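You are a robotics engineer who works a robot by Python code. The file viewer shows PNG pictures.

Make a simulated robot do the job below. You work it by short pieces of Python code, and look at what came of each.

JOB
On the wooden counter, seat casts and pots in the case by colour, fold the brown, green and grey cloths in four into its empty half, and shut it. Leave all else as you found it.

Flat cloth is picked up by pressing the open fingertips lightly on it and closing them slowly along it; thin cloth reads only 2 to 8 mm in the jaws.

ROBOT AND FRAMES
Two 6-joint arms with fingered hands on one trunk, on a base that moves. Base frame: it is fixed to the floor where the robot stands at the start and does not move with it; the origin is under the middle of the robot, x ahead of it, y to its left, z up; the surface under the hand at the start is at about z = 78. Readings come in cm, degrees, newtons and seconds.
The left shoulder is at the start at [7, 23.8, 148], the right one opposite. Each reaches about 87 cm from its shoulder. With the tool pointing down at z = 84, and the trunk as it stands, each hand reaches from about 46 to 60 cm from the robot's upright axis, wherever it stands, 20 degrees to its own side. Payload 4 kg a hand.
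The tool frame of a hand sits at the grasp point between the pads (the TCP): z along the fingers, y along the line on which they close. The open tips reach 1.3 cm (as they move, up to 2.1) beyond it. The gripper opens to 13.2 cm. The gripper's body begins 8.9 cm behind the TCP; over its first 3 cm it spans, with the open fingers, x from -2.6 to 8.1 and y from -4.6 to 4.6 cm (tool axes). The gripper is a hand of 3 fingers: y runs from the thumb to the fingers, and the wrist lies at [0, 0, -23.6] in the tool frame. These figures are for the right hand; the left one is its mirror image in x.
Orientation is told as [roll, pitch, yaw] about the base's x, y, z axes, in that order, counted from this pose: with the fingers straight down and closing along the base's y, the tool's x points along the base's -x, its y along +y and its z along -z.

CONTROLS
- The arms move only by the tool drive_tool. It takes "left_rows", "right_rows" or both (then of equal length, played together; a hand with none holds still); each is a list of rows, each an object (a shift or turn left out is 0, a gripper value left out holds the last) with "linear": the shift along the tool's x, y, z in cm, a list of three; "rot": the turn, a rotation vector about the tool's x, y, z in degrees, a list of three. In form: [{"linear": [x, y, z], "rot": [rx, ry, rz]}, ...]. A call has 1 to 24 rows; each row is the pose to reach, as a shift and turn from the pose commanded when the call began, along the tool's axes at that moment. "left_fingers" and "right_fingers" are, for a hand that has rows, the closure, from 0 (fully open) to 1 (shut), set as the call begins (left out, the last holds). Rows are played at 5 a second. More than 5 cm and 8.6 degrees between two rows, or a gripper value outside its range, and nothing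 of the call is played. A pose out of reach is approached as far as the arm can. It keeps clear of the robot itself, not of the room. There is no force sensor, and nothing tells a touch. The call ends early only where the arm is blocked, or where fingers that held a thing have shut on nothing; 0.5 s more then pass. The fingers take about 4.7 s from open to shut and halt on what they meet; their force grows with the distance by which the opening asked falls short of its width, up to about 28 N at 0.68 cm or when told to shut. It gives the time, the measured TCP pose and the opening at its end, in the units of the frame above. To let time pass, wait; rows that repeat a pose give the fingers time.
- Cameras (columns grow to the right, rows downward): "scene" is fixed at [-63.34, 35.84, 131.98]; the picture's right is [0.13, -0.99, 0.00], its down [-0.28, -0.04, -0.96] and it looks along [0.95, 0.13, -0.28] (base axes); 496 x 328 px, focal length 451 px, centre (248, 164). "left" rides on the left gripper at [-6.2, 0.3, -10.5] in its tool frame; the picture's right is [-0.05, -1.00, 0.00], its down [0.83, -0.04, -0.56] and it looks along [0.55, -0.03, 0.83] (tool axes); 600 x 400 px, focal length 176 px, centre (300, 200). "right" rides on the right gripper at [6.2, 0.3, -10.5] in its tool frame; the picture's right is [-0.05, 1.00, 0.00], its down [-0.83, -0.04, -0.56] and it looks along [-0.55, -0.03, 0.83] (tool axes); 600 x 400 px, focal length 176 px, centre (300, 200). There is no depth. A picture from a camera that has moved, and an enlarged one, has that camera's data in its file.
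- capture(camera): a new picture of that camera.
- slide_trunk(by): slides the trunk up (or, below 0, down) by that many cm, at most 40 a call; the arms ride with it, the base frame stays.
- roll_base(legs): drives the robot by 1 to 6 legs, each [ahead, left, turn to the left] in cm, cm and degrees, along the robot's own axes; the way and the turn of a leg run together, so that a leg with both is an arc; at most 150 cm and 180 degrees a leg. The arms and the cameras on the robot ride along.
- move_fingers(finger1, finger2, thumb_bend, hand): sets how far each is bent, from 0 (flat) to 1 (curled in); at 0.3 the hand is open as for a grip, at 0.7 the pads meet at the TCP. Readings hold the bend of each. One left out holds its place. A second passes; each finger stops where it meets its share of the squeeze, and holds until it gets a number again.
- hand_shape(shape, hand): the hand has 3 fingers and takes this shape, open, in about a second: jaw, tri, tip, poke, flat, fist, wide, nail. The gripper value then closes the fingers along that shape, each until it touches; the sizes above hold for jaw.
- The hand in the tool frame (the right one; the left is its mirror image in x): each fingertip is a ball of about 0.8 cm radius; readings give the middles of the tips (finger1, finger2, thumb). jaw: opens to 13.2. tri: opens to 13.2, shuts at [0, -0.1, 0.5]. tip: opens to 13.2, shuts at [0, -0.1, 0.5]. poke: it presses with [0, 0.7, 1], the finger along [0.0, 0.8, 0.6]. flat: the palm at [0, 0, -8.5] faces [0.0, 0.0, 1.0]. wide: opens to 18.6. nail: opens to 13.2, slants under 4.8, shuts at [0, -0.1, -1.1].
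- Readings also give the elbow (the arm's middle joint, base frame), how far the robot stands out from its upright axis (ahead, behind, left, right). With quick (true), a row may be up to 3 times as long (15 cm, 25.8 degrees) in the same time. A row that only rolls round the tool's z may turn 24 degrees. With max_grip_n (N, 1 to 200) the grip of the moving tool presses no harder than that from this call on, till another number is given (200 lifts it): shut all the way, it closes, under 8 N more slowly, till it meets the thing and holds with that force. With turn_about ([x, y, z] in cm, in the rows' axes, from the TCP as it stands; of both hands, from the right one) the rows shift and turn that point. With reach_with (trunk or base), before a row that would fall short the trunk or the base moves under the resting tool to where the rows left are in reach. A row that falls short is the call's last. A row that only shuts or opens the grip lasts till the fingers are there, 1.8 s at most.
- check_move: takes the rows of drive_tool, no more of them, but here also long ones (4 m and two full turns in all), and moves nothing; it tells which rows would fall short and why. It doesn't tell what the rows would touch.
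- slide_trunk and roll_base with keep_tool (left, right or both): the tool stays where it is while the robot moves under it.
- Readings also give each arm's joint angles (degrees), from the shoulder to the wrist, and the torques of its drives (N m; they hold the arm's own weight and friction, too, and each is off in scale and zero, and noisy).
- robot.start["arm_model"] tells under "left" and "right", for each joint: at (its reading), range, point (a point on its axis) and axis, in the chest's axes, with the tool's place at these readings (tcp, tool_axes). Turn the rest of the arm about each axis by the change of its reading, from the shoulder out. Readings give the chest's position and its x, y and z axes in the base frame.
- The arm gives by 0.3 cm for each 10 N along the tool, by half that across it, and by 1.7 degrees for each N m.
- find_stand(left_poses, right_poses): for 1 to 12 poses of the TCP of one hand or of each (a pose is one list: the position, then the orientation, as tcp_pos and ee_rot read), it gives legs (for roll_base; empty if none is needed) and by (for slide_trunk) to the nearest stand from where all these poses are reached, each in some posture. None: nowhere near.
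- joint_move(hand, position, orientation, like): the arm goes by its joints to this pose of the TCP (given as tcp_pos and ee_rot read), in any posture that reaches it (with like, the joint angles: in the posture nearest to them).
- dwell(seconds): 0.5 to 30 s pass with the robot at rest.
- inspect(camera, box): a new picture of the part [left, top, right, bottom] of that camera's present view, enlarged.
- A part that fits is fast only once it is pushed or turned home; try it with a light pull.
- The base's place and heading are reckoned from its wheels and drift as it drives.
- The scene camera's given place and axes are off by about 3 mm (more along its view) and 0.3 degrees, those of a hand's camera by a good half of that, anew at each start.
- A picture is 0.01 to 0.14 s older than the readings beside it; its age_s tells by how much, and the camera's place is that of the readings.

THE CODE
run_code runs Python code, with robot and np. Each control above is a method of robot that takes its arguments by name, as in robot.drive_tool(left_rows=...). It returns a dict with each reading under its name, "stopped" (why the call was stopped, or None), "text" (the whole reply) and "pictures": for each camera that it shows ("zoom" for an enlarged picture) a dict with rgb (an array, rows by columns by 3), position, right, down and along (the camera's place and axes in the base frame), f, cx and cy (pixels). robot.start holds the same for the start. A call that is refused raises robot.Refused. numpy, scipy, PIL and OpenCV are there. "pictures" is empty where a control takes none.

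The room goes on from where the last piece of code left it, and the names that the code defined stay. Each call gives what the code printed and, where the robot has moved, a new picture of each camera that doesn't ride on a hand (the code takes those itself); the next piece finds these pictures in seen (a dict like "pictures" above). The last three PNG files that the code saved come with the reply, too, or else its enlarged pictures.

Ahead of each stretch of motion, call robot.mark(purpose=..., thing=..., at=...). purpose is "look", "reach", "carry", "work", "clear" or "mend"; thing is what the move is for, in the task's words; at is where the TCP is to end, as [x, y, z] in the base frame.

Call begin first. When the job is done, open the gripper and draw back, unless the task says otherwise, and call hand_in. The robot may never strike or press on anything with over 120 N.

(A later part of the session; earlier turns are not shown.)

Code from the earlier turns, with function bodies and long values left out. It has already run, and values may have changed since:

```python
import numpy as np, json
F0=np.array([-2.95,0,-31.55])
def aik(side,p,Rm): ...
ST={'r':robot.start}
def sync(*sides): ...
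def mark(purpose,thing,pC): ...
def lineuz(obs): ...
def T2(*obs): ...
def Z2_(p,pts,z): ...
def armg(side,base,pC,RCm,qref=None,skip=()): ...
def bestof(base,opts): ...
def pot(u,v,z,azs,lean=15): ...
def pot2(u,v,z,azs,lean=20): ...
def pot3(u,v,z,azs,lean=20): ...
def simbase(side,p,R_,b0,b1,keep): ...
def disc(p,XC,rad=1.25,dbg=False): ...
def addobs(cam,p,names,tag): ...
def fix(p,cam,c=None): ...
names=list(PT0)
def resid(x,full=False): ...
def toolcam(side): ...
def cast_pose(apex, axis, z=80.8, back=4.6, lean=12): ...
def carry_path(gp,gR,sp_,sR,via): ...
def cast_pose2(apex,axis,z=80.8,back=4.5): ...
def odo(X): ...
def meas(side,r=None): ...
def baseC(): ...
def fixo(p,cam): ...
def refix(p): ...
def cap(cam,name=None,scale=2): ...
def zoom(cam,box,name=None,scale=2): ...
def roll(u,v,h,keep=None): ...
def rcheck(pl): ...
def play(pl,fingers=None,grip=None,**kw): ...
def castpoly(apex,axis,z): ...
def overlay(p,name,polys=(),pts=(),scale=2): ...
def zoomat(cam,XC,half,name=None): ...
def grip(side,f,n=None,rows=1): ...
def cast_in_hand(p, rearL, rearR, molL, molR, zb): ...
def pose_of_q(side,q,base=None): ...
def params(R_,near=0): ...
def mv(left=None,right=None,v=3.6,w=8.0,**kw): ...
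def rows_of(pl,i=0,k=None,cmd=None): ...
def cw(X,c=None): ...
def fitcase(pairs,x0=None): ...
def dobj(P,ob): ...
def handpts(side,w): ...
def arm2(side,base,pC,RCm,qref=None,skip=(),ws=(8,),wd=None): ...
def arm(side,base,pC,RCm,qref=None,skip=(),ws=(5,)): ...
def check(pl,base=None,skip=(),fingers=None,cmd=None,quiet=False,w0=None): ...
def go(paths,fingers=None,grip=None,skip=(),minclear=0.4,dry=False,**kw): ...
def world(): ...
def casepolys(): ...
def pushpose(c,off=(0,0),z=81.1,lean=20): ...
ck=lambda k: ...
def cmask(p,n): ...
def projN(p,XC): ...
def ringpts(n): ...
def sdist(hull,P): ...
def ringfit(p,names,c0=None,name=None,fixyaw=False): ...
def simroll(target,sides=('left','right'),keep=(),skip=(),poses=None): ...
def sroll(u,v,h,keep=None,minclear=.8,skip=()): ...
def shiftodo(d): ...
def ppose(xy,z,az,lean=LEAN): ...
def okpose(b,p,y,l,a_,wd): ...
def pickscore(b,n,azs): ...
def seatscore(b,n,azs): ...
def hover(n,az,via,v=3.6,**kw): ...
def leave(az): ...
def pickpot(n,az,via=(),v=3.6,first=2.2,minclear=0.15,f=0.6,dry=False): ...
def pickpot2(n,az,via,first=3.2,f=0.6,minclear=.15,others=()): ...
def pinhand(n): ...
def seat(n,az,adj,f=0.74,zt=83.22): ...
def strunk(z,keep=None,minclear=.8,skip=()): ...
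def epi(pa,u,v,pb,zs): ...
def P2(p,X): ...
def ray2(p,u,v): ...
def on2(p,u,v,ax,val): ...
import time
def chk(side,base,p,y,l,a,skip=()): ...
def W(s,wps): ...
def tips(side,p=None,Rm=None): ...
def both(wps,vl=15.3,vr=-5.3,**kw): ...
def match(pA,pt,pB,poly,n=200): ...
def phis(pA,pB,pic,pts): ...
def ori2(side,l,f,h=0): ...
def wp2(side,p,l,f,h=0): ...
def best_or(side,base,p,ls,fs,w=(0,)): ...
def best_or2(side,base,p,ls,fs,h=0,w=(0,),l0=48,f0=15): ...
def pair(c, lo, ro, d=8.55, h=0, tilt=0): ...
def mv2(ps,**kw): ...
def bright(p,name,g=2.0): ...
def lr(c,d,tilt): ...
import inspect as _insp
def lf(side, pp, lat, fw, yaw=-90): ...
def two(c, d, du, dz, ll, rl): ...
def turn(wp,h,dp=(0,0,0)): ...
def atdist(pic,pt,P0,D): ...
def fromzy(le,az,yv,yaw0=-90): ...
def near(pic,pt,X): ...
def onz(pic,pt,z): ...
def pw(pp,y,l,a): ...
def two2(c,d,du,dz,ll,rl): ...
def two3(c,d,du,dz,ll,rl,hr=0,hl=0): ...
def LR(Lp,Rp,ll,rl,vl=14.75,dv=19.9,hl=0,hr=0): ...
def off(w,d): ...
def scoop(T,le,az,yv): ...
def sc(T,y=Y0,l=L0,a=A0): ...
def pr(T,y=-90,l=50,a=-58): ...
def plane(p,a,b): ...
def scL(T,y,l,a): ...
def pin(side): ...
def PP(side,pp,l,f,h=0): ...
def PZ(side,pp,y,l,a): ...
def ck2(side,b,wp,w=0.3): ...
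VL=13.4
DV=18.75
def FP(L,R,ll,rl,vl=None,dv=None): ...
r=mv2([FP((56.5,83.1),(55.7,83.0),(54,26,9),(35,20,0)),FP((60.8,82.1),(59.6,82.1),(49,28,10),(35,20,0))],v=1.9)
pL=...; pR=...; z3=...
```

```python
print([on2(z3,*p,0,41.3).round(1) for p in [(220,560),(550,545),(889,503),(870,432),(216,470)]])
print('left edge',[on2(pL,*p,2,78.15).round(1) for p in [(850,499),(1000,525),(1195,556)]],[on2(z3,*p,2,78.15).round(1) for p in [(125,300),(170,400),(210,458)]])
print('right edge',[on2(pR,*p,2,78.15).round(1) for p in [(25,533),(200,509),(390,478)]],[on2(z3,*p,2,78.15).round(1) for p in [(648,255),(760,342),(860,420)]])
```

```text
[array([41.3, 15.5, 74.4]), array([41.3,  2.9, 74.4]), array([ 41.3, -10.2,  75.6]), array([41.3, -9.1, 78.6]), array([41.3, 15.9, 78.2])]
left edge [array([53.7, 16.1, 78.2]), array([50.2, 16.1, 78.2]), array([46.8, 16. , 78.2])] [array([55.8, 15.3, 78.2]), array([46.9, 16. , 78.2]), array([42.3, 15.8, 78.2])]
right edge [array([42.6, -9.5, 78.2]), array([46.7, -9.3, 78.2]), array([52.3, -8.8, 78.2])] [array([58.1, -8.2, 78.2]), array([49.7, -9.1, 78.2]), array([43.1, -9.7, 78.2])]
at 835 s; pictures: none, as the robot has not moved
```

```python
r=mv2([FP((58.8,83.3),(57.9,83.0),(50,28,9),(35,21,0),vl=13.5),FP((54.3,86.0),(54.3,85.2),(55,30,6),(35,26,0),vl=13.7,dv=18.7),FP((48.8,86.6),(49.6,85.8),(60,35,3),(35,33,0),vl=13.9,dv=18.7),
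       FP((44.6,84.0),(46.0,83.6),(63,41,0),(35,40,0),vl=13.9,dv=18.7),FP((41.9,81.7),(43.6,81.8),(65,46,0),(35,45,0),vl=13.9,dv=18.65)],v=2.0)
if r:
    time.sleep(0.4)
    z3=zoom('scene',(320,200,470,300));bright(z3,'/tmp/z3.png',2.2)
    pL=cap('left');bright(pL,'/tmp/L.png',1.6);pR=cap('right');bright(pR,'/tmp/R.png',1.6)
    print(pin('left'),pin('right'))
```

```text
left 12 rows; [('cright', 1.75, 'f1', 1), ('cfront', 1.98, 'palm', 1), ('counter', 2.77, 'th0', 12)] margin (24.1, 1, array([ 42.,   3.,   0.,  46.,  54., -65., -19.])) dq 8 end [  9.  13.   0.  81.  85. -74. -44.]
right 12 rows; [('counter', 2.45, 'th0', 12)] margin (8.6, 12, array([ -1.,  -4.,   0., 105.,  35., -66., -20.])) dq 10 end [ -1.  -4.   0. 105.  35. -66. -20.]
t 837.9 stopped None base [-11.1   3.3   0.  122.7]
  left [42.37 14.27 82.33] z [ 0.3 -0.9 -0.3] y [ 0.7  -0.    0.72] w 0.0 q [9.0, 12.4, 0.0, 81.0, 84.2, -74.2, -43.4] err [-0.02  0.06 -0.09]
  right [43.32 -5.04 82.04] z [ 0.58  0.57 -0.58] y [ 0.71 -0.    0.71] w 0.0 q [-0.9, -4.1, 0.0, 105.6, 35.4, -66.0, -19.5] err [-0.04 -0.03 -0.1 ]
[42.02 13.99 81.72] [43.55 -4.77 81.69]
at 838 s; pictures: scene, z3.png, L.png, R.png
```

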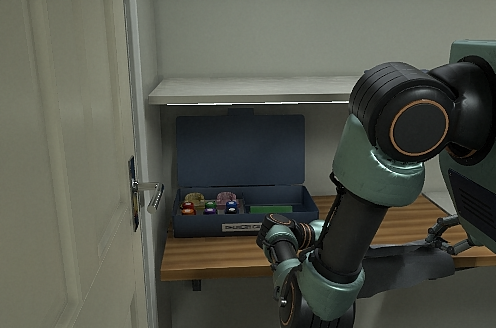

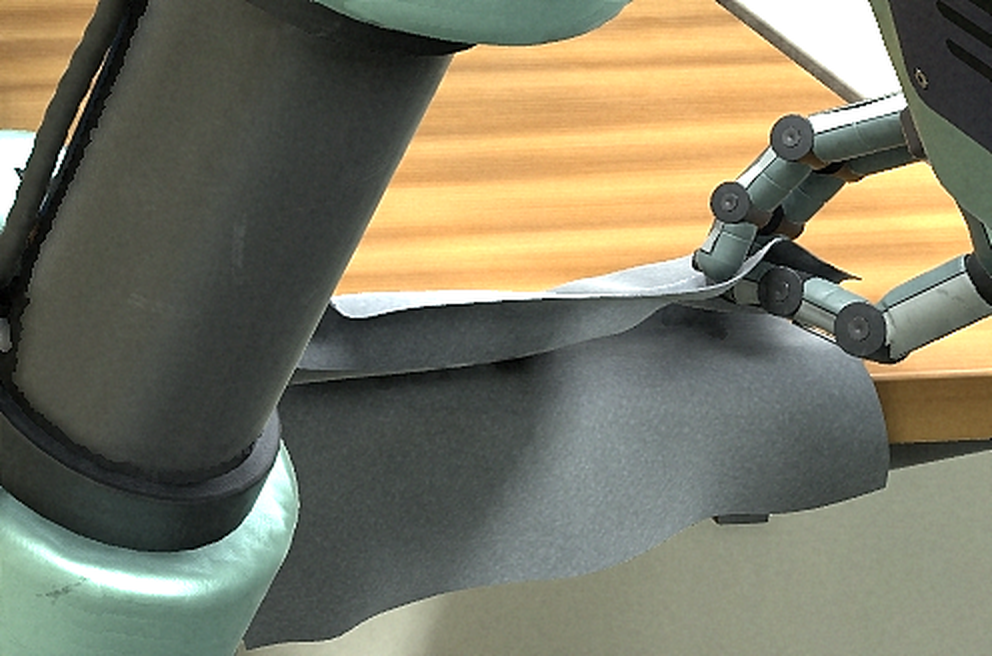

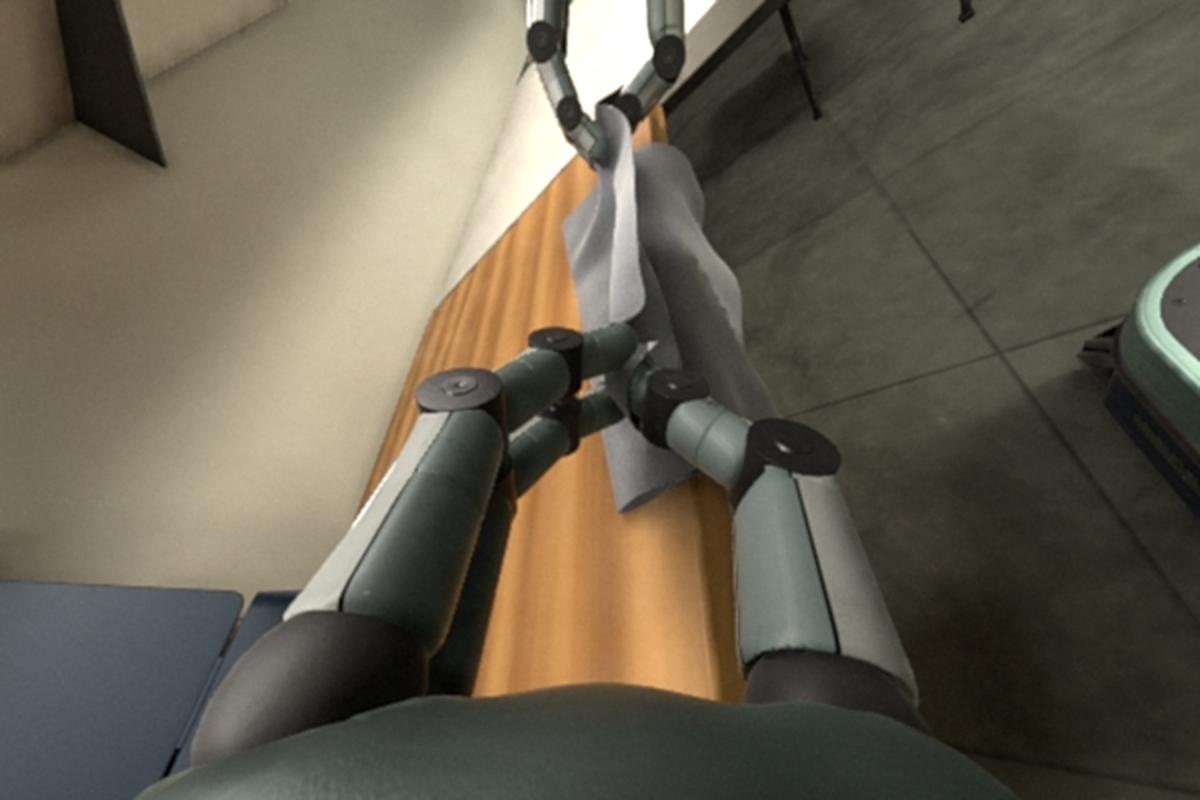

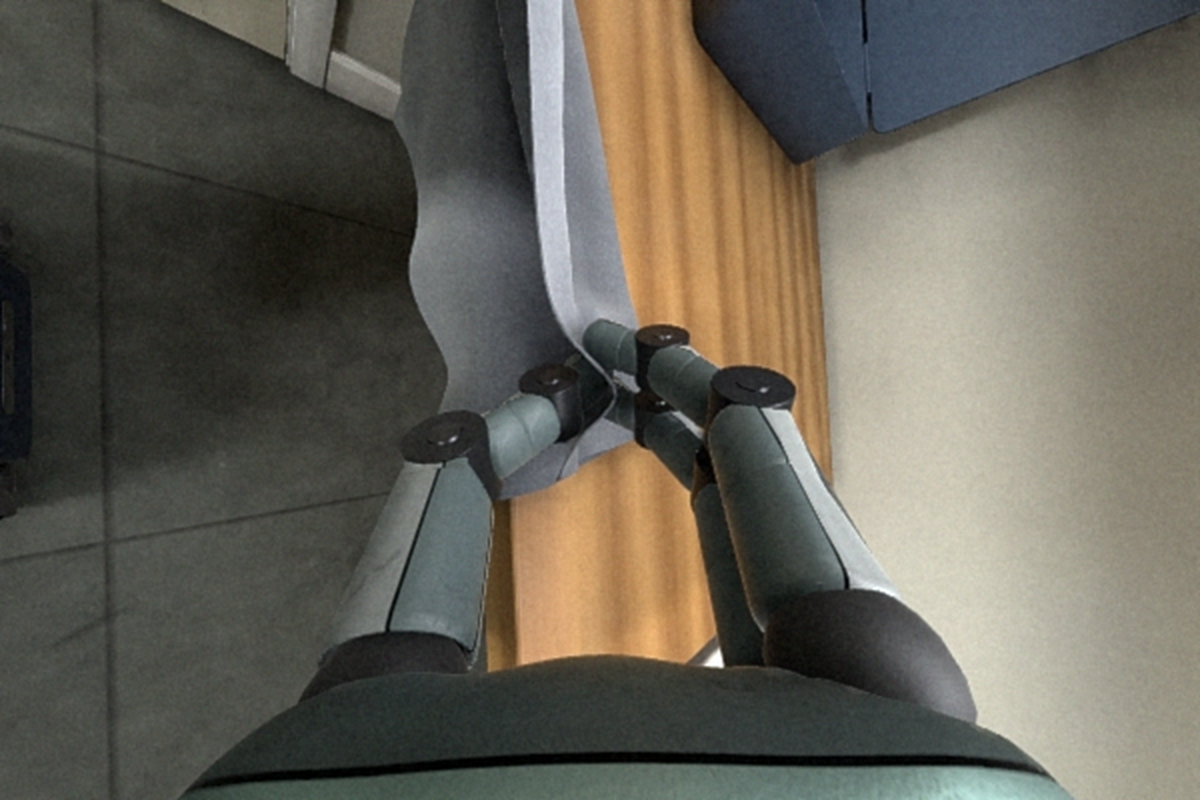

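```python
b=baseC()
for u,z in ((62.3,82),(62,81.2),(63,82)):
    print(u,z,[(l,f,h,ck2('left',b,PP('left',(u,13.3,z),l,f,h))) for l,f,h in ((45,30,5),(42,32,5),(40,35,0))])
for u,z in ((62,81),(63,81)):
    print('R',u,z,[(l,f,ck2('right',b,PP('right',(u,-5.4,z),l,f))) for l,f in ((35,20),(35,28),(35,35))])
print([on2(z3,*p,0,41.3).round(1) for p in [(245,648),(560,577),(887,487)]], on2(pL,622,512,2,78.4).round(1),on2(pL,562,222,2,78.6).round(1))
```

```text
62.3 82 [(45, 30, 5, (8.2, 'cfront', 0.94, 'palm')), (42, 32, 5, (17.2, 'cfront', 1.22, 'palm')), (40, 35, 0, (15.3, 'cfront', 1.11, 'palm'))]
62 81.2 [(45, 30, 5, (7.5, 'cfront', 0.27, 'palm')), (42, 32, 5, (16.7, 'cfront', 0.6, 'palm')), (40, 35, 0, (14.9, 'cfront', 0.47, 'palm'))]
63 82 [(45, 30, 5, (-0.6, 'cfront', 0.84, 'palm')), (42, 32, 5, (12.0, 'cright', 1.05, 'palm')), (40, 35, 0, (9.8, 'cfront', 0.96, 'palm'))]
R 62 81 [(35, 20, None), (35, 28, (16.1, 'counter', 1.77, 'th0')), (35, 35, (21.6, 'counter', 1.67, 'th0'))]
R 63 81 [(35, 20, None), (35, 28, (7.9, 'counter', 1.77, 'th0')), (35, 35, (19.5, 'counter', 1.67, 'th0'))]
[array([41.3, 14.1, 67.8]), array([41.3,  2.1, 70.2]), array([ 41.3, -10.4,  73.4])] [44.7 17.6 78.4] [51.1 -8.5 78.6]
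at 838 s; pictures: none, as the robot has not moved
```

```python
mark('mend','grey cloth',(62.6,13,82))
r=mv2([FP((45.5,85.3),(45.8,85.0),(62,36,2),(35,34,0),vl=13.5),FP((51.5,84.6),(51.3,84.3),(55,28,6),(35,24,0),vl=13.2),FP((57.5,83.2),(57.3,82.8),(46,29,8),(35,25,0),vl=13.0),FP((62.6,82.1),(62.4,81.6),(40,32,7),(35,31,0),vl=13.0)],v=2.3)
if r:
    time.sleep(0.4)
    z3=zoom('scene',(320,190,470,290));bright(z3,'/tmp/z3.png',2.2)
    pL=cap('left');bright(pL,'/tmp/L.png',1.6);pR=cap('right');bright(pR,'/tmp/R.png',1.6)
    print(pin('left'),pin('right'))
```

```text
left 11 rows; [('cright', 1.61, 'palm', 11), ('cfront', 1.65, 'palm', 11)] margin (21.6, 11, array([ 45.,   0.,   0.,  44.,  43., -60., -18.])) dq 10 end [ 45.   0.   0.  44.  43. -60. -18.]
right 11 rows; [('counter', 2.4, 'th0', 11)] margin (9.2, 1, array([  1.,  -4.,   0., 105.,  35., -68., -18.])) dq 8 end [ 46.  -1.   0.  42.  39. -63. -20.]
t 840.6 stopped None base [-10.9   3.3   0.  122.7]
  left [63.29 13.28 82.6 ] z [ 0.48 -0.59 -0.65] y [0.84 0.11 0.53] w 0.0 q [43.8, 0.2, 0.0, 45.2, 42.9, -60.3, -17.3] err [ 0.13 -0.   -0.18]
  right [62.35 -5.95 81.81] z [ 0.42  0.58 -0.7 ] y [0.86 0.   0.51] w 0.0 q [45.5, -0.9, 0.0, 43.0, 39.3, -63.5, -19.9] err [ 0.11  0.06 -0.18]
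[62.86 13.02 82.  ] [62.5  -5.67 81.41]
at 841 s; pictures: scene, z3.png, L.png, R.png
```

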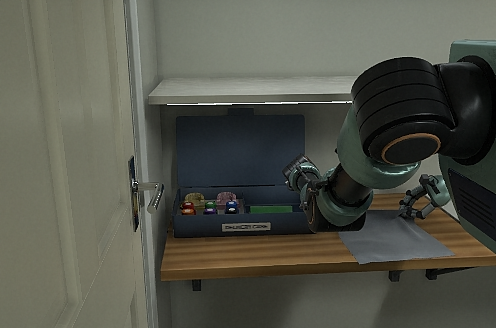

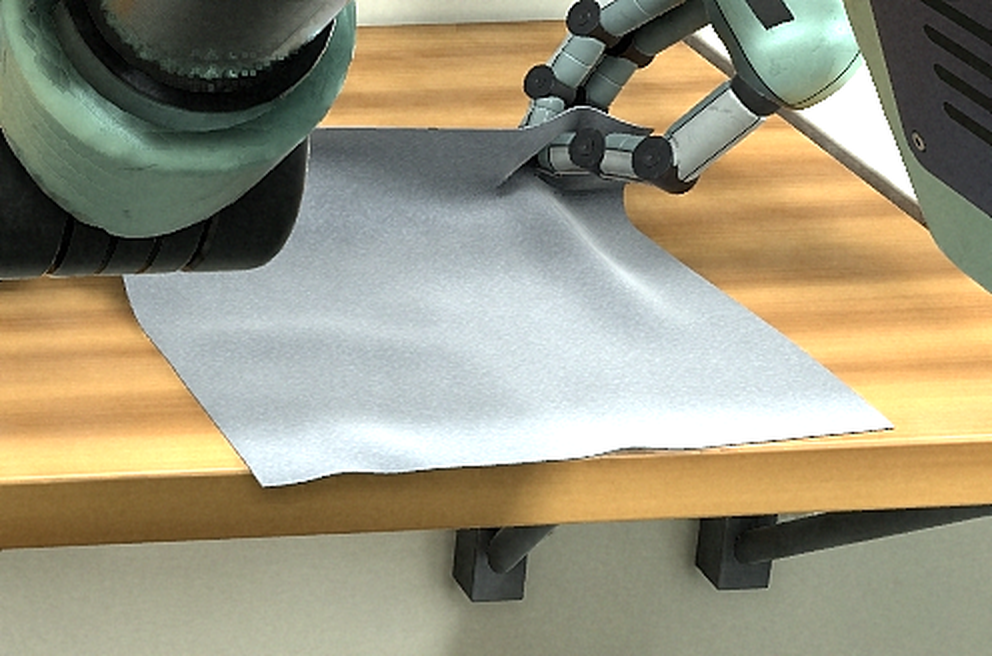

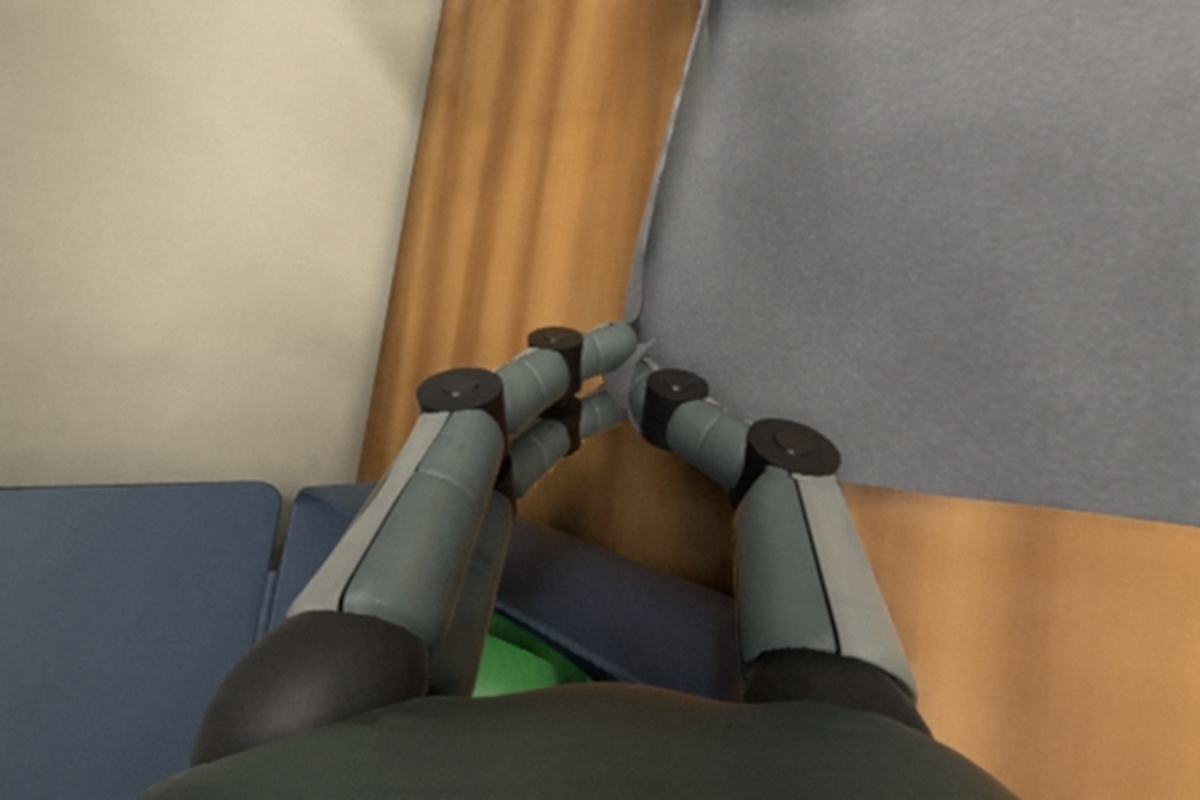

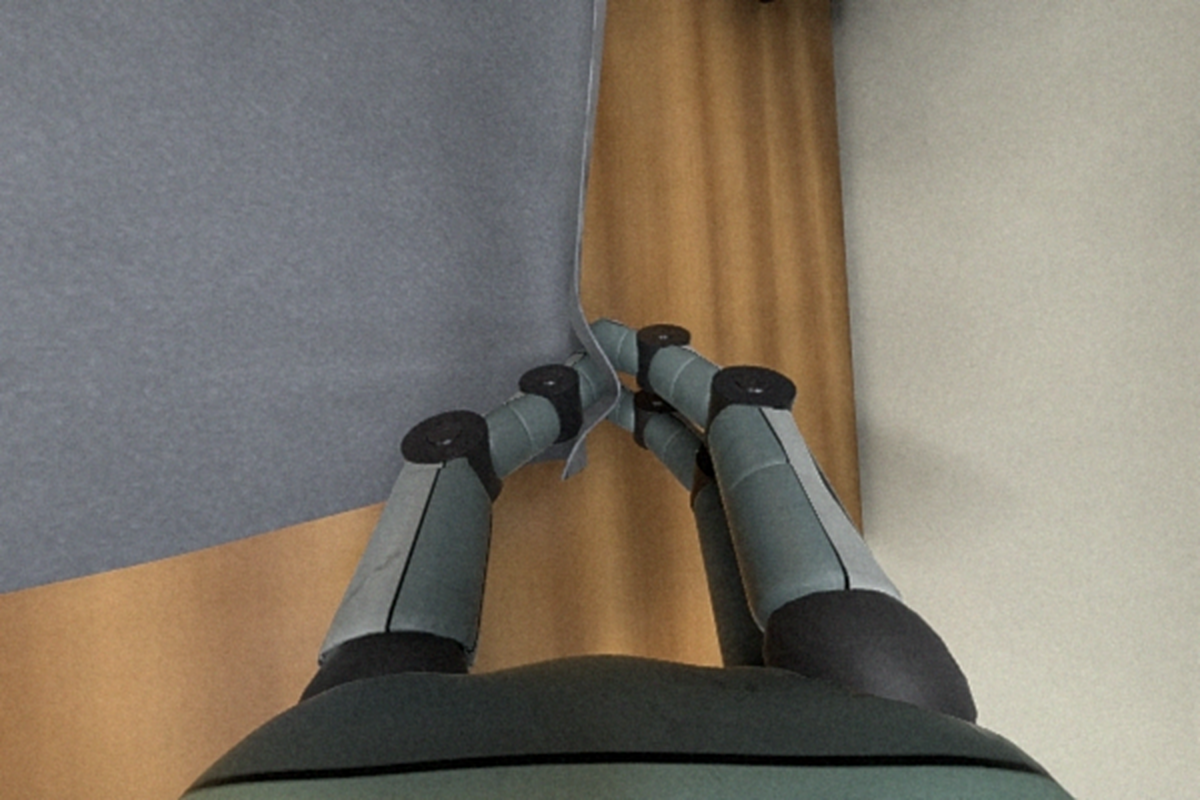

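```python
print('hem',[on2(z3,*p,2,78.1).round(1) for p in [(263,487),(560,460),(893,429),(140,325),(200,405)]])
print('left edge',[on2(pL,*p,2,78.15).round(1) for p in [(845,484),(1000,502),(1195,525)]])
print('right edge',[on2(pR,*p,2,78.15).round(1) for p in [(2,593),(200,547),(385,501)]])
r=mv2([FP((59.5,82.5),(59.8,82.1),(43,35,6),(35,35,0),vl=13.0),FP((54.5,82.9),(55.6,82.6),(50,43,3),(36,42,0),vl=13.0,dv=18.7),FP((49.5,82.7),(51.3,82.5),(57,50,0),(38,48,0),vl=13.0,dv=18.65)],v=1.6)
if r:
    time.sleep(0.4)
    z3=zoom('scene',(320,190,470,290));bright(z3,'/tmp/z3.png',2.2)
    pL=cap('left');bright(pL,'/tmp/L.png',1.6);pR=cap('right');bright(pR,'/tmp/R.png',1.6)
    print(pin('left'),pin('right'))
```

```text
hem [array([40.1, 14.5, 78.1]), array([41.1,  2.9, 78.1]), array([ 42.3, -10.6,  78.1]), array([53.5, 15.3, 78.1]), array([46.5, 14.9, 78.1])]
left edge [array([55.9, 15.6, 78.2]), array([52.2, 15.3, 78.2]), array([49. , 15. , 78.2])]
right edge [array([ 48.3, -10.6,  78.2]), array([ 51.5, -10.2,  78.2]), array([55.9, -9.7, 78.2])]
left 10 rows; [('cright', 1.72, 'palm', 1), ('cfront', 1.76, 'palm', 1)] margin (23.5, 1, array([ 42.,   0.,   0.,  47.,  43., -61., -17.])) dq 8 end [ 18.   8.   0.  74.  75. -68. -44.]
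right 10 rows; [('counter', 2.46, 'th0', 1)] margin (16.6, 9, array([ 15.,  -1.,   0.,  86.,  43., -63., -23.])) dq 8 end [ 12.  -0.   0.  89.  44. -62. -25.]
t 843.3 stopped None base [-11.1   3.3   0.  122.7]
  left [49.89 13.36 83.35] z [ 0.42 -0.84 -0.35] y [0.64 0.   0.76] w 0.0 q [17.8, 8.1, 0.0, 74.3, 74.7, -68.1, -43.6] err [-0.01  0.08 -0.13]
  right [51.03 -5.96 82.7 ] z [ 0.58  0.61 -0.53] y [0.67 0.   0.74] w 0.0 q [12.5, 0.0, 0.0, 88.9, 44.1, -62.0, -24.4] err [-0.02 -0.04 -0.12]
[49.58 13.1  82.66] [51.27 -5.67 82.37]
at 843 s; pictures: scene, z3.png, L.png, R.png
```

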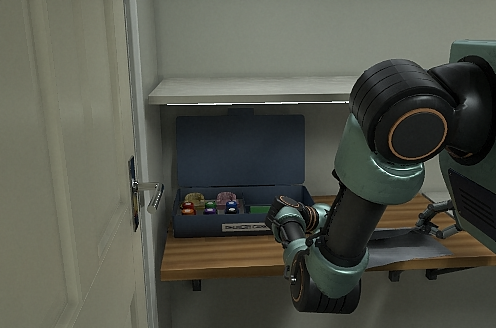

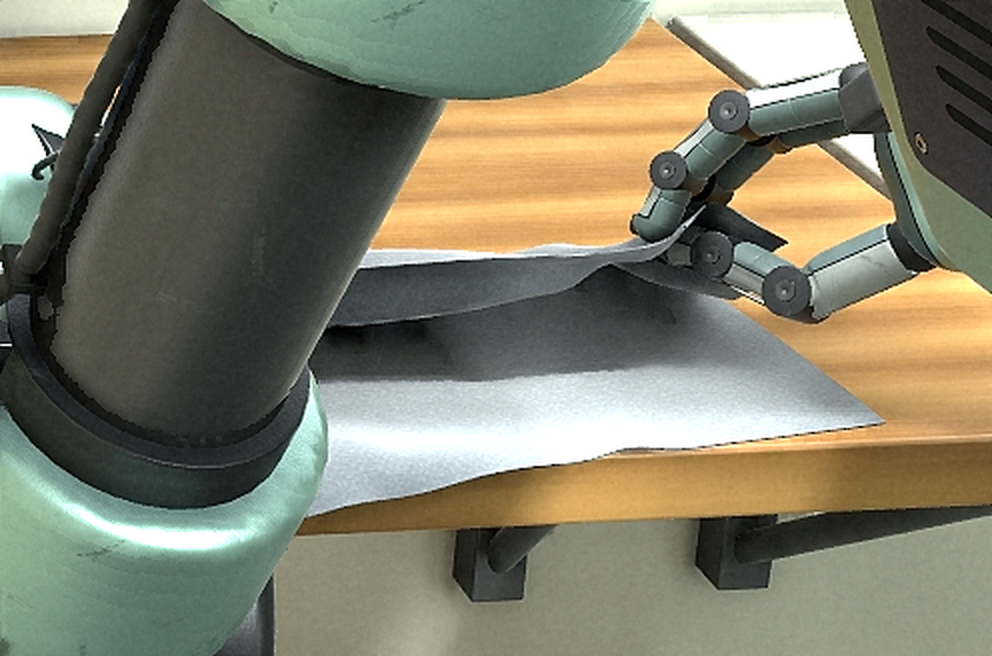

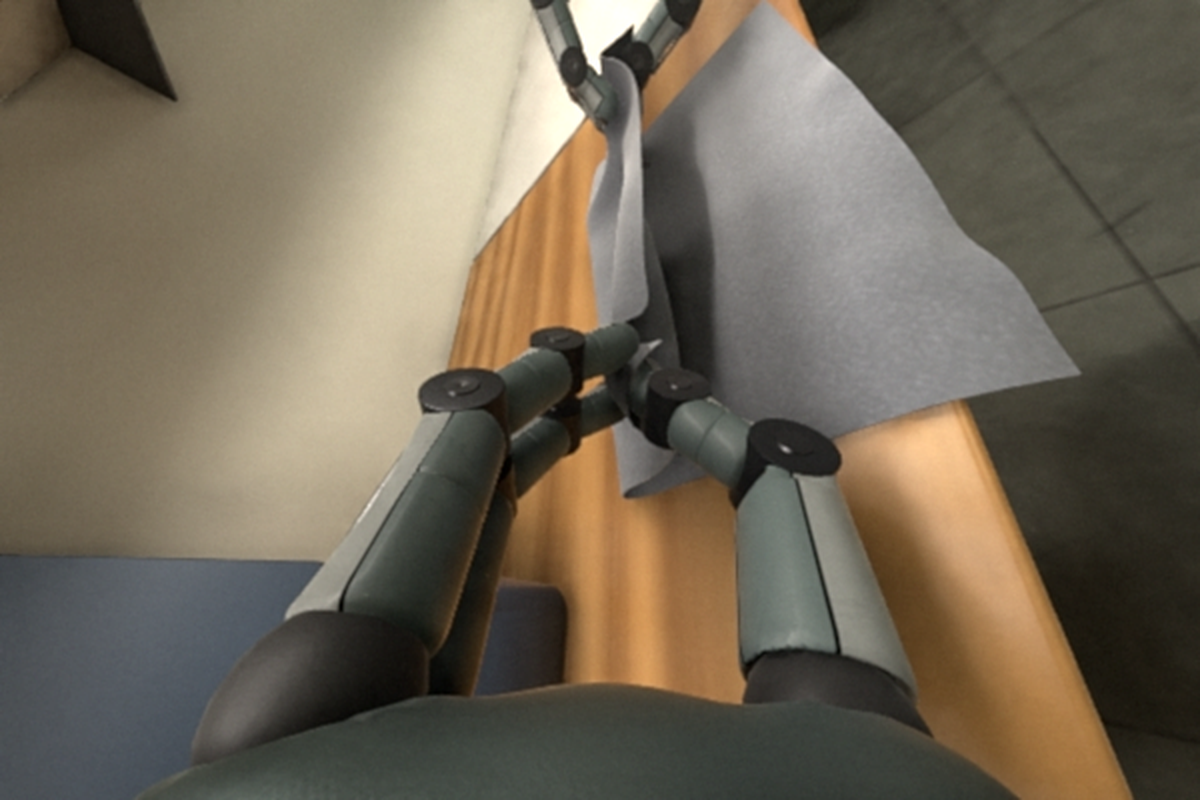

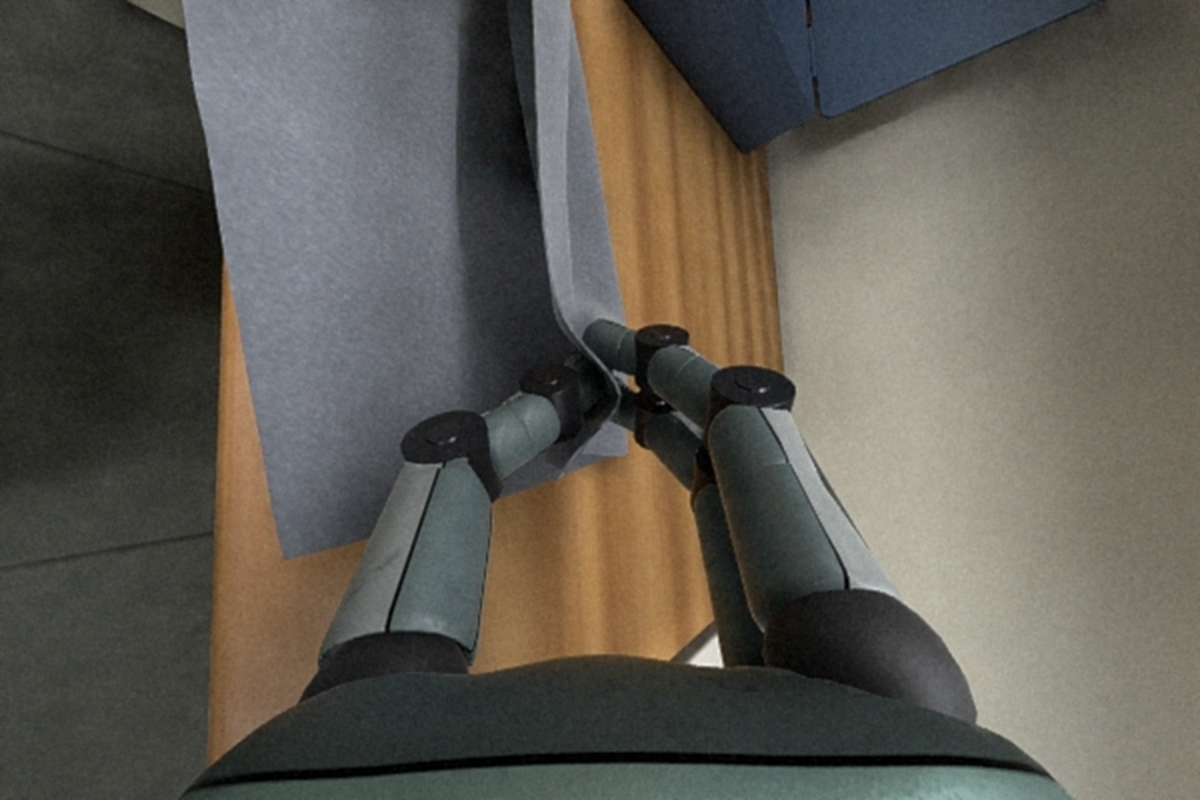

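```python
print('hemR',on2(pR,283,558,2,78.1).round(2),on2(z3,885,423,2,78.1).round(2))
print('hem',[on2(pR,*p,2,78.1).round(1) for p in [(255,400),(222,255),(200,130),(183,5)]])
print('left edge',[on2(pL,*p,2,78.15).round(1) for p in [(960,399),(900,418),(838,437),(705,475),(640,497)]])
print('right edge',[on2(pR,*p,2,78.15).round(1) for p in [(365,540),(505,495),(555,478)]],'foldR',on2(pR,627,456,2,78.8).round(1),'foldL',on2(pL,624,497,2,78.5).round(1))
E0=on2(pL,960,399,2,78.15)
for z in (78,77.5,77,76.5,76,75.5): X=on2(pL,1081,374,2,z);print(z,X.round(1),np.linalg.norm(X-E0).round(1))
print([on2(pR,*p,2,78.8).round(1) for p in [(620,280),(600,150),(572,10)]])
```

```text
hemR [ 43.42 -10.59  78.1 ] [ 42.83 -10.58  78.1 ]
hem [array([42.8, -6.4, 78.1]), array([42.1, -2.6, 78.1]), array([41.6,  0.5, 78.1]), array([41.3,  3.7, 78.1])]
left edge [array([41.8, 14.9, 78.2]), array([43.1, 15.1, 78.2]), array([44.6, 15.3, 78.2]), array([49.4, 15.9, 78.2]), array([52.7, 16.4, 78.2])]
right edge [array([ 45.3, -10.6,  78.2]), array([ 50.1, -10. ,  78.2]), array([52.7, -9.7, 78.2])] foldR [57.1 -9.1 78.8] foldL [53.4 16.4 78.5]
78 [39.8 14.8 78. ] 2.0
77.5 [39.7 14.6 77.5] 2.2
77 [39.7 14.5 77. ] 2.5
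76.5 [39.6 14.3 76.5] 2.8
76 [39.5 14.2 76. ] 3.2
75.5 [39.4 14.  75.5] 3.7
[array([57.2,  0.7, 78.8]), array([56. ,  7.7, 78.8]), array([54.3, 14.6, 78.8])]
at 843 s; pictures: none, as the robot has not moved
```

```python
def FQ(L,R,ll,rl,d=18.75):
    L=np.array(L,float);dv=np.sqrt(d*d-(L[0]-R[0])**2-(L[2]-R[1])**2)
    return [PP('left',L,*ll),PP('right',(R[0],L[1]-dv,R[1]),*rl)]
r=mv2([FQ((46,12.8,82.3),(48.8,82.1),(60,51,3),(39,50,3)),FQ((42.3,12.6,81.3),(46.0,81.3),(63,52,6),(40,50,6))],v=1.4)
if r:
    time.sleep(0.4)
    z3=zoom('scene',(330,200,480,300));bright(z3,'/tmp/z3.png',2.2)
    pL=cap('left');bright(pL,'/tmp/L.png',1.6);pR=cap('right');bright(pR,'/tmp/R.png',1.6)
    print(pin('left'),pin('right'))
```

```text
left row 1 unreachable [49.53 13.27 83.44]
left row 1 unreachable [49.17 13.25 83.4 ]
left row 2 unreachable [48.56 13.22 83.33]
left row 2 unreachable [47.96 13.19 83.26]
left row 3 unreachable [47.35 13.16 83.19]
left row 3 unreachable [46.75 13.13 83.11]
left row 4 unreachable [46.15 13.11 82.98]
left row 4 unreachable [45.56 13.08 82.85]
left row 5 unreachable [44.97 13.05 82.7 ]
left row 5 unreachable [44.37 13.02 82.54]
left row 6 unreachable [43.79 13.   82.38]
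left row 6 unreachable [43.21 12.97 82.22]
left row 7 unreachable [42.94 12.96 82.15]
left row 7 unreachable [42.66 12.94 82.08]
left 7 rows; [] margin (99,) dq 0 end [ 17.8   8.1   0.   74.3  74.7 -68.1 -43.6]
right row 1 unreachable [50.79 -5.94 82.78]
right row 1 unreachable [50.53 -5.95 82.73]
right row 2 unreachable [50.1  -5.97 82.66]
right row 2 unreachable [49.68 -5.98 82.59]
right row 3 unreachable [49.25 -6.   82.52]
right row 3 unreachable [48.81 -6.02 82.45]
right row 4 unreachable [48.38 -6.03 82.34]
right row 4 unreachable [47.94 -6.05 82.23]
right row 5 unreachable [47.5  -6.06 82.1 ]
right row 5 unreachable [47.06 -6.07 81.97]
right row 6 unreachable [46.62 -6.08 81.85]
right row 6 unreachable [46.19 -6.08 81.72]
right row 7 unreachable [45.98 -6.09 81.66]
right row 7 unreachable [45.78 -6.09 81.6 ]
right 7 rows; [] margin (99,) dq 0 end [ 12.5   0.    0.   88.9  44.1 -62.  -24.4]
NOT RUN: clearance
at 843 s; pictures: scene
```

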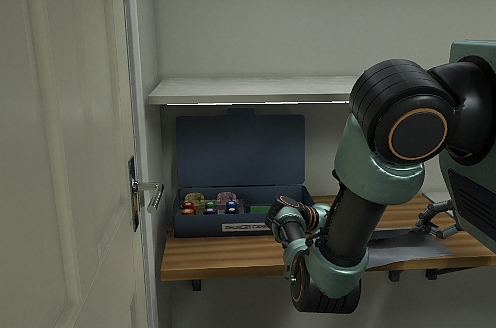

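```python
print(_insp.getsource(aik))
import types
for n,f in list(globals().items()):
    if isinstance(f,types.FunctionType) and f.__globals__ is globals():
        def names(c):
            s=set(c.co_names)
            for k in c.co_consts:
                if hasattr(k,'co_names'): s|=names(k)
            return s
        nm=names(f.__code__)&{'E0','X','L0','A0','Y0','R0','C1','th','VL','DV','b0','c2','pl2','pr','sc','pin','fl','se','fe','pe','z1','z2','z3','n2','FP','PP','FQ','PZ'}
        if nm: print(n,nm)
print(robot.start['arm_model']['left'])
```

```text
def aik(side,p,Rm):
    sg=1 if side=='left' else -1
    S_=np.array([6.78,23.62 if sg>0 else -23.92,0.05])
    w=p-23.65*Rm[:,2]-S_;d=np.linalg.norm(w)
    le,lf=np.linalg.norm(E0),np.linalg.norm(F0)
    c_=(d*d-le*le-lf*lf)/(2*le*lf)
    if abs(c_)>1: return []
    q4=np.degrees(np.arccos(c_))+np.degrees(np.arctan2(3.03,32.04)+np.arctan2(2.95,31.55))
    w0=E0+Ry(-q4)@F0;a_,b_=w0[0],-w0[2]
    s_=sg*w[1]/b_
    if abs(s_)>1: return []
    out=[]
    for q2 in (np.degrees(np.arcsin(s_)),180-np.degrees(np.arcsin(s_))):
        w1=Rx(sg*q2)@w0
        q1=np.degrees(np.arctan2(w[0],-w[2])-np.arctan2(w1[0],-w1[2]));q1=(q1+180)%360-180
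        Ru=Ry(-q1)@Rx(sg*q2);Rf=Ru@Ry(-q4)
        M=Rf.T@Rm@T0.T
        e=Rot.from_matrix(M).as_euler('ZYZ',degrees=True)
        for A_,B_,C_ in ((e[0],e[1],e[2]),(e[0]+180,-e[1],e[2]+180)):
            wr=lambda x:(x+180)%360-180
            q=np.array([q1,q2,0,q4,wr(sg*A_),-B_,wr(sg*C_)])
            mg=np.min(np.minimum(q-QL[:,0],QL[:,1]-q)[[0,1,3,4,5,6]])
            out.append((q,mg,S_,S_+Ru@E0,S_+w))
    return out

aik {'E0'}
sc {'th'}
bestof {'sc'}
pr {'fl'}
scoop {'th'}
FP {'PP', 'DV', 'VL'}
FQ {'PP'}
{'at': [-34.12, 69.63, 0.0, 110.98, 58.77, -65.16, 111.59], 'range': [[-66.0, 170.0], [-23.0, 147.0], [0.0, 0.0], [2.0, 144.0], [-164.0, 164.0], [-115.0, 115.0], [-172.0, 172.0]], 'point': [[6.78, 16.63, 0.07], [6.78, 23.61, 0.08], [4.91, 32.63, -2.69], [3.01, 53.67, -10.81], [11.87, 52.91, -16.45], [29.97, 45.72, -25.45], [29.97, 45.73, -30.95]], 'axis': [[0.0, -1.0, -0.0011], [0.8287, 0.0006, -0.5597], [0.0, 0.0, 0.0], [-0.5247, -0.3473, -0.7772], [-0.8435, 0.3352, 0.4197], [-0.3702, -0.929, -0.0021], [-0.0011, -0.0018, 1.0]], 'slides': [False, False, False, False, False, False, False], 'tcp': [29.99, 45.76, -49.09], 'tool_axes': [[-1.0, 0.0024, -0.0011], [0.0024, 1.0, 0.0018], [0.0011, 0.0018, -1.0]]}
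at 843 s; pictures: none, as the robot has not moved
```

```python
print(F0)
for cand in ([3.03,0,-32.04],[2.95,0,-31.55],[-3.03,0,-32.04]):
    E0=np.array(cand,float)
    print(cand,[arm2(s,baseC(),*meas(s))[0] for s in ('left','right')])
print([ST['r'][s+'_joint angles'] for s in ('left','right')])
```

```text
[ -2.95   0.   -31.55]
[3.03, 0, -32.04] [array([ 18.,   8.,   0.,  74.,  75., -68., -44.]), array([ 13.,  -0.,   0.,  88.,  44., -62., -25.])]
[2.95, 0, -31.55] [array([ 19.,   8.,   0.,  72.,  75., -68., -45.]), array([ 13.,  -0.,   0.,  87.,  44., -61., -25.])]
[-3.03, 0, -32.04] [array([ 23.,   8.,   0.,  74.,  73., -70., -39.]), array([ 18.,  -0.,   0.,  88.,  42., -66., -20.])]
[[17.8, 8.1, 0.0, 74.3, 74.7, -68.1, -43.6], [12.5, 0.0, 0.0, 88.9, 44.1, -62.0, -24.4]]
at 843 s; pictures: none, as the robot has not moved
```

```python
E0=np.array([3.03,0,-32.04])
mark('work','grey cloth',(40.8,12.7,80))
r=mv2([FQ((46,12.8,82.3),(48.8,82.1),(60,51,3),(39,50,3)),FQ((42.3,12.6,81.3),(46.0,81.3),(63,52,6),(40,50,6))],v=1.4)
if r:
    time.sleep(0.4)
    z3=zoom('scene',(330,200,480,300));bright(z3,'/tmp/z3.png',2.2)
    pL=cap('left');bright(pL,'/tmp/L.png',1.6);pR=cap('right');bright(pR,'/tmp/R.png',1.6)
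    print(pin('left'),pin('right'))
```

```text
left 7 rows; [('counter', 2.25, 'th0', 7)] margin (31.3, 1, array([ 17.,   8.,   0.,  75.,  75., -68., -44.])) dq 4 end [  3.  10.   0.  87.  81. -64. -47.]
right 7 rows; [('counter', 1.91, 'th0', 7)] margin (17.5, 1, array([ 12.,  -0.,   0.,  89.,  45., -62., -25.])) dq 2 end [  6.   4.   0.  93.  54. -64. -33.]
t 845.2 stopped None base [-11.1   3.3   0.  122.7]
  left [42.68 13.03 81.97] z [ 0.45 -0.85 -0.28] y [0.61 0.06 0.79] w 0.0 q [3.1, 9.5, 0.0, 87.5, 81.0, -63.9, -46.4] err [ 0.02  0.09 -0.11]
  right [45.8  -6.11 81.47] z [ 0.51  0.7  -0.49] y [0.64 0.07 0.76] w 0.0 q [5.8, 3.9, 0.0, 93.1, 55.0, -64.3, -33.3] err [ 0.02 -0.02 -0.13]
[42.4  12.71 81.28] [46.01 -5.78 81.16]
at 845 s; pictures: scene, z3.png, L.png, R.png
```

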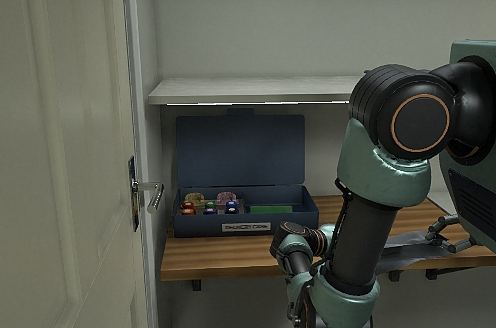

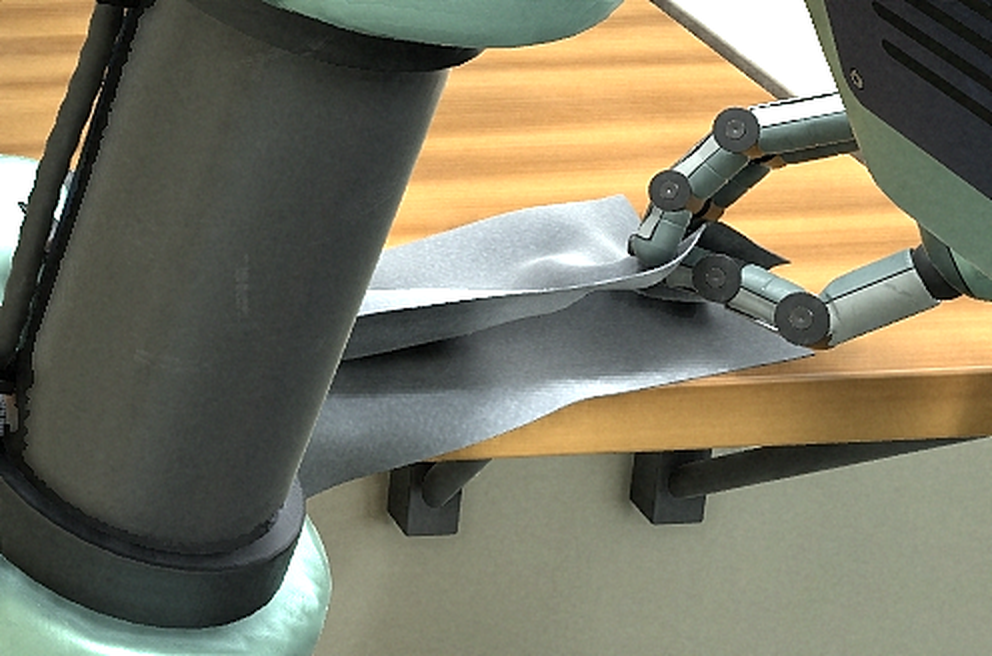

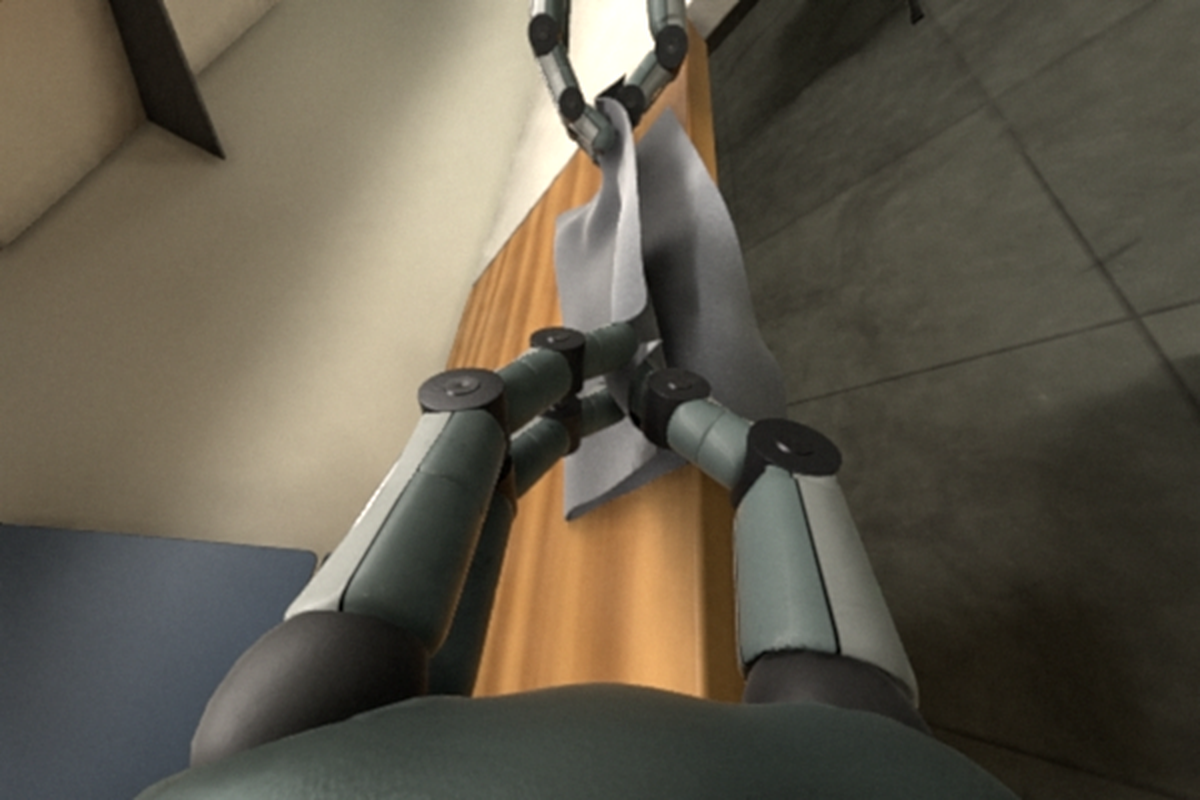

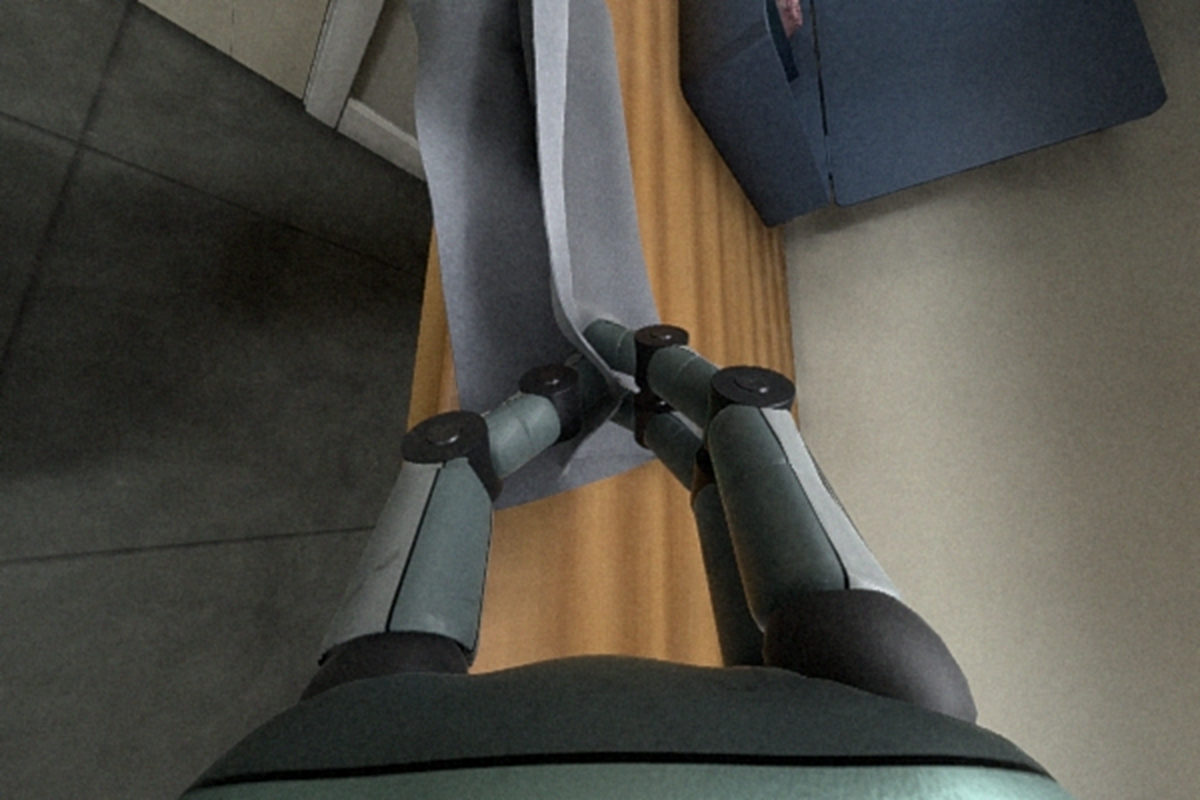

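```python
print('hemR',on2(z3,815,353,2,78.1).round(2),T2((z3,815,353),(pL,668,108)))
print('hem',[on2(pR,*p,2,78.1).round(1) for p in [(458,400),(447,310),(436,230)]],[on2(z3,*p,0,41.0).round(1) for p in [(580,400),(500,435),(400,465),(308,497)]])
print('left edge',[on2(pL,*p,2,78.15).round(1) for p in [(690,464),(640,488),(590,510)]])
print('right edge',[on2(pR,*p,2,78.15).round(1) for p in [(497,511),(580,486),(655,459)]],'foldL',on2(pL,566,519,2,78.5).round(1),'foldR',T2((pL,557,216),(z3,622,195)))
print([on2(pR,*p,2,78.9).round(1) for p in [(655,315),(632,180),(607,5)]])
zz=zoom('left',(250,150,430,280));bright(zz,'/tmp/zz.png',2.0)
```

```text
hemR [ 43.18 -10.59  78.1 ] (array([ 43.55, -10.81,  77.8 ]), [0.08, 0.08])
hem [array([42.6, -6.9, 78.1]), array([41.9, -3.9, 78.1]), array([41.2, -1.2, 78.1])] [array([41. , -0.4, 77.8]), array([41. ,  2.6, 76.5]), array([41. ,  6.3, 75.4]), array([41. ,  9.7, 74.2])]
left edge [array([41.9, 15.2, 78.2]), array([44.3, 15.8, 78.2]), array([47.4, 16.6, 78.2])]
right edge [array([ 44.4, -10.6,  78.2]), array([48.5, -9.8, 78.2]), array([54.4, -8.4, 78.2])] foldL [48.7 17.  78.5] foldR (array([54.26, -8.02, 79.59]), [0.08, 0.08])
[array([53.3, -0.2, 78.9]), array([51. ,  7.2, 78.9]), array([48.5, 17. , 78.9])]
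at 845 s; pictures: zz.png
```

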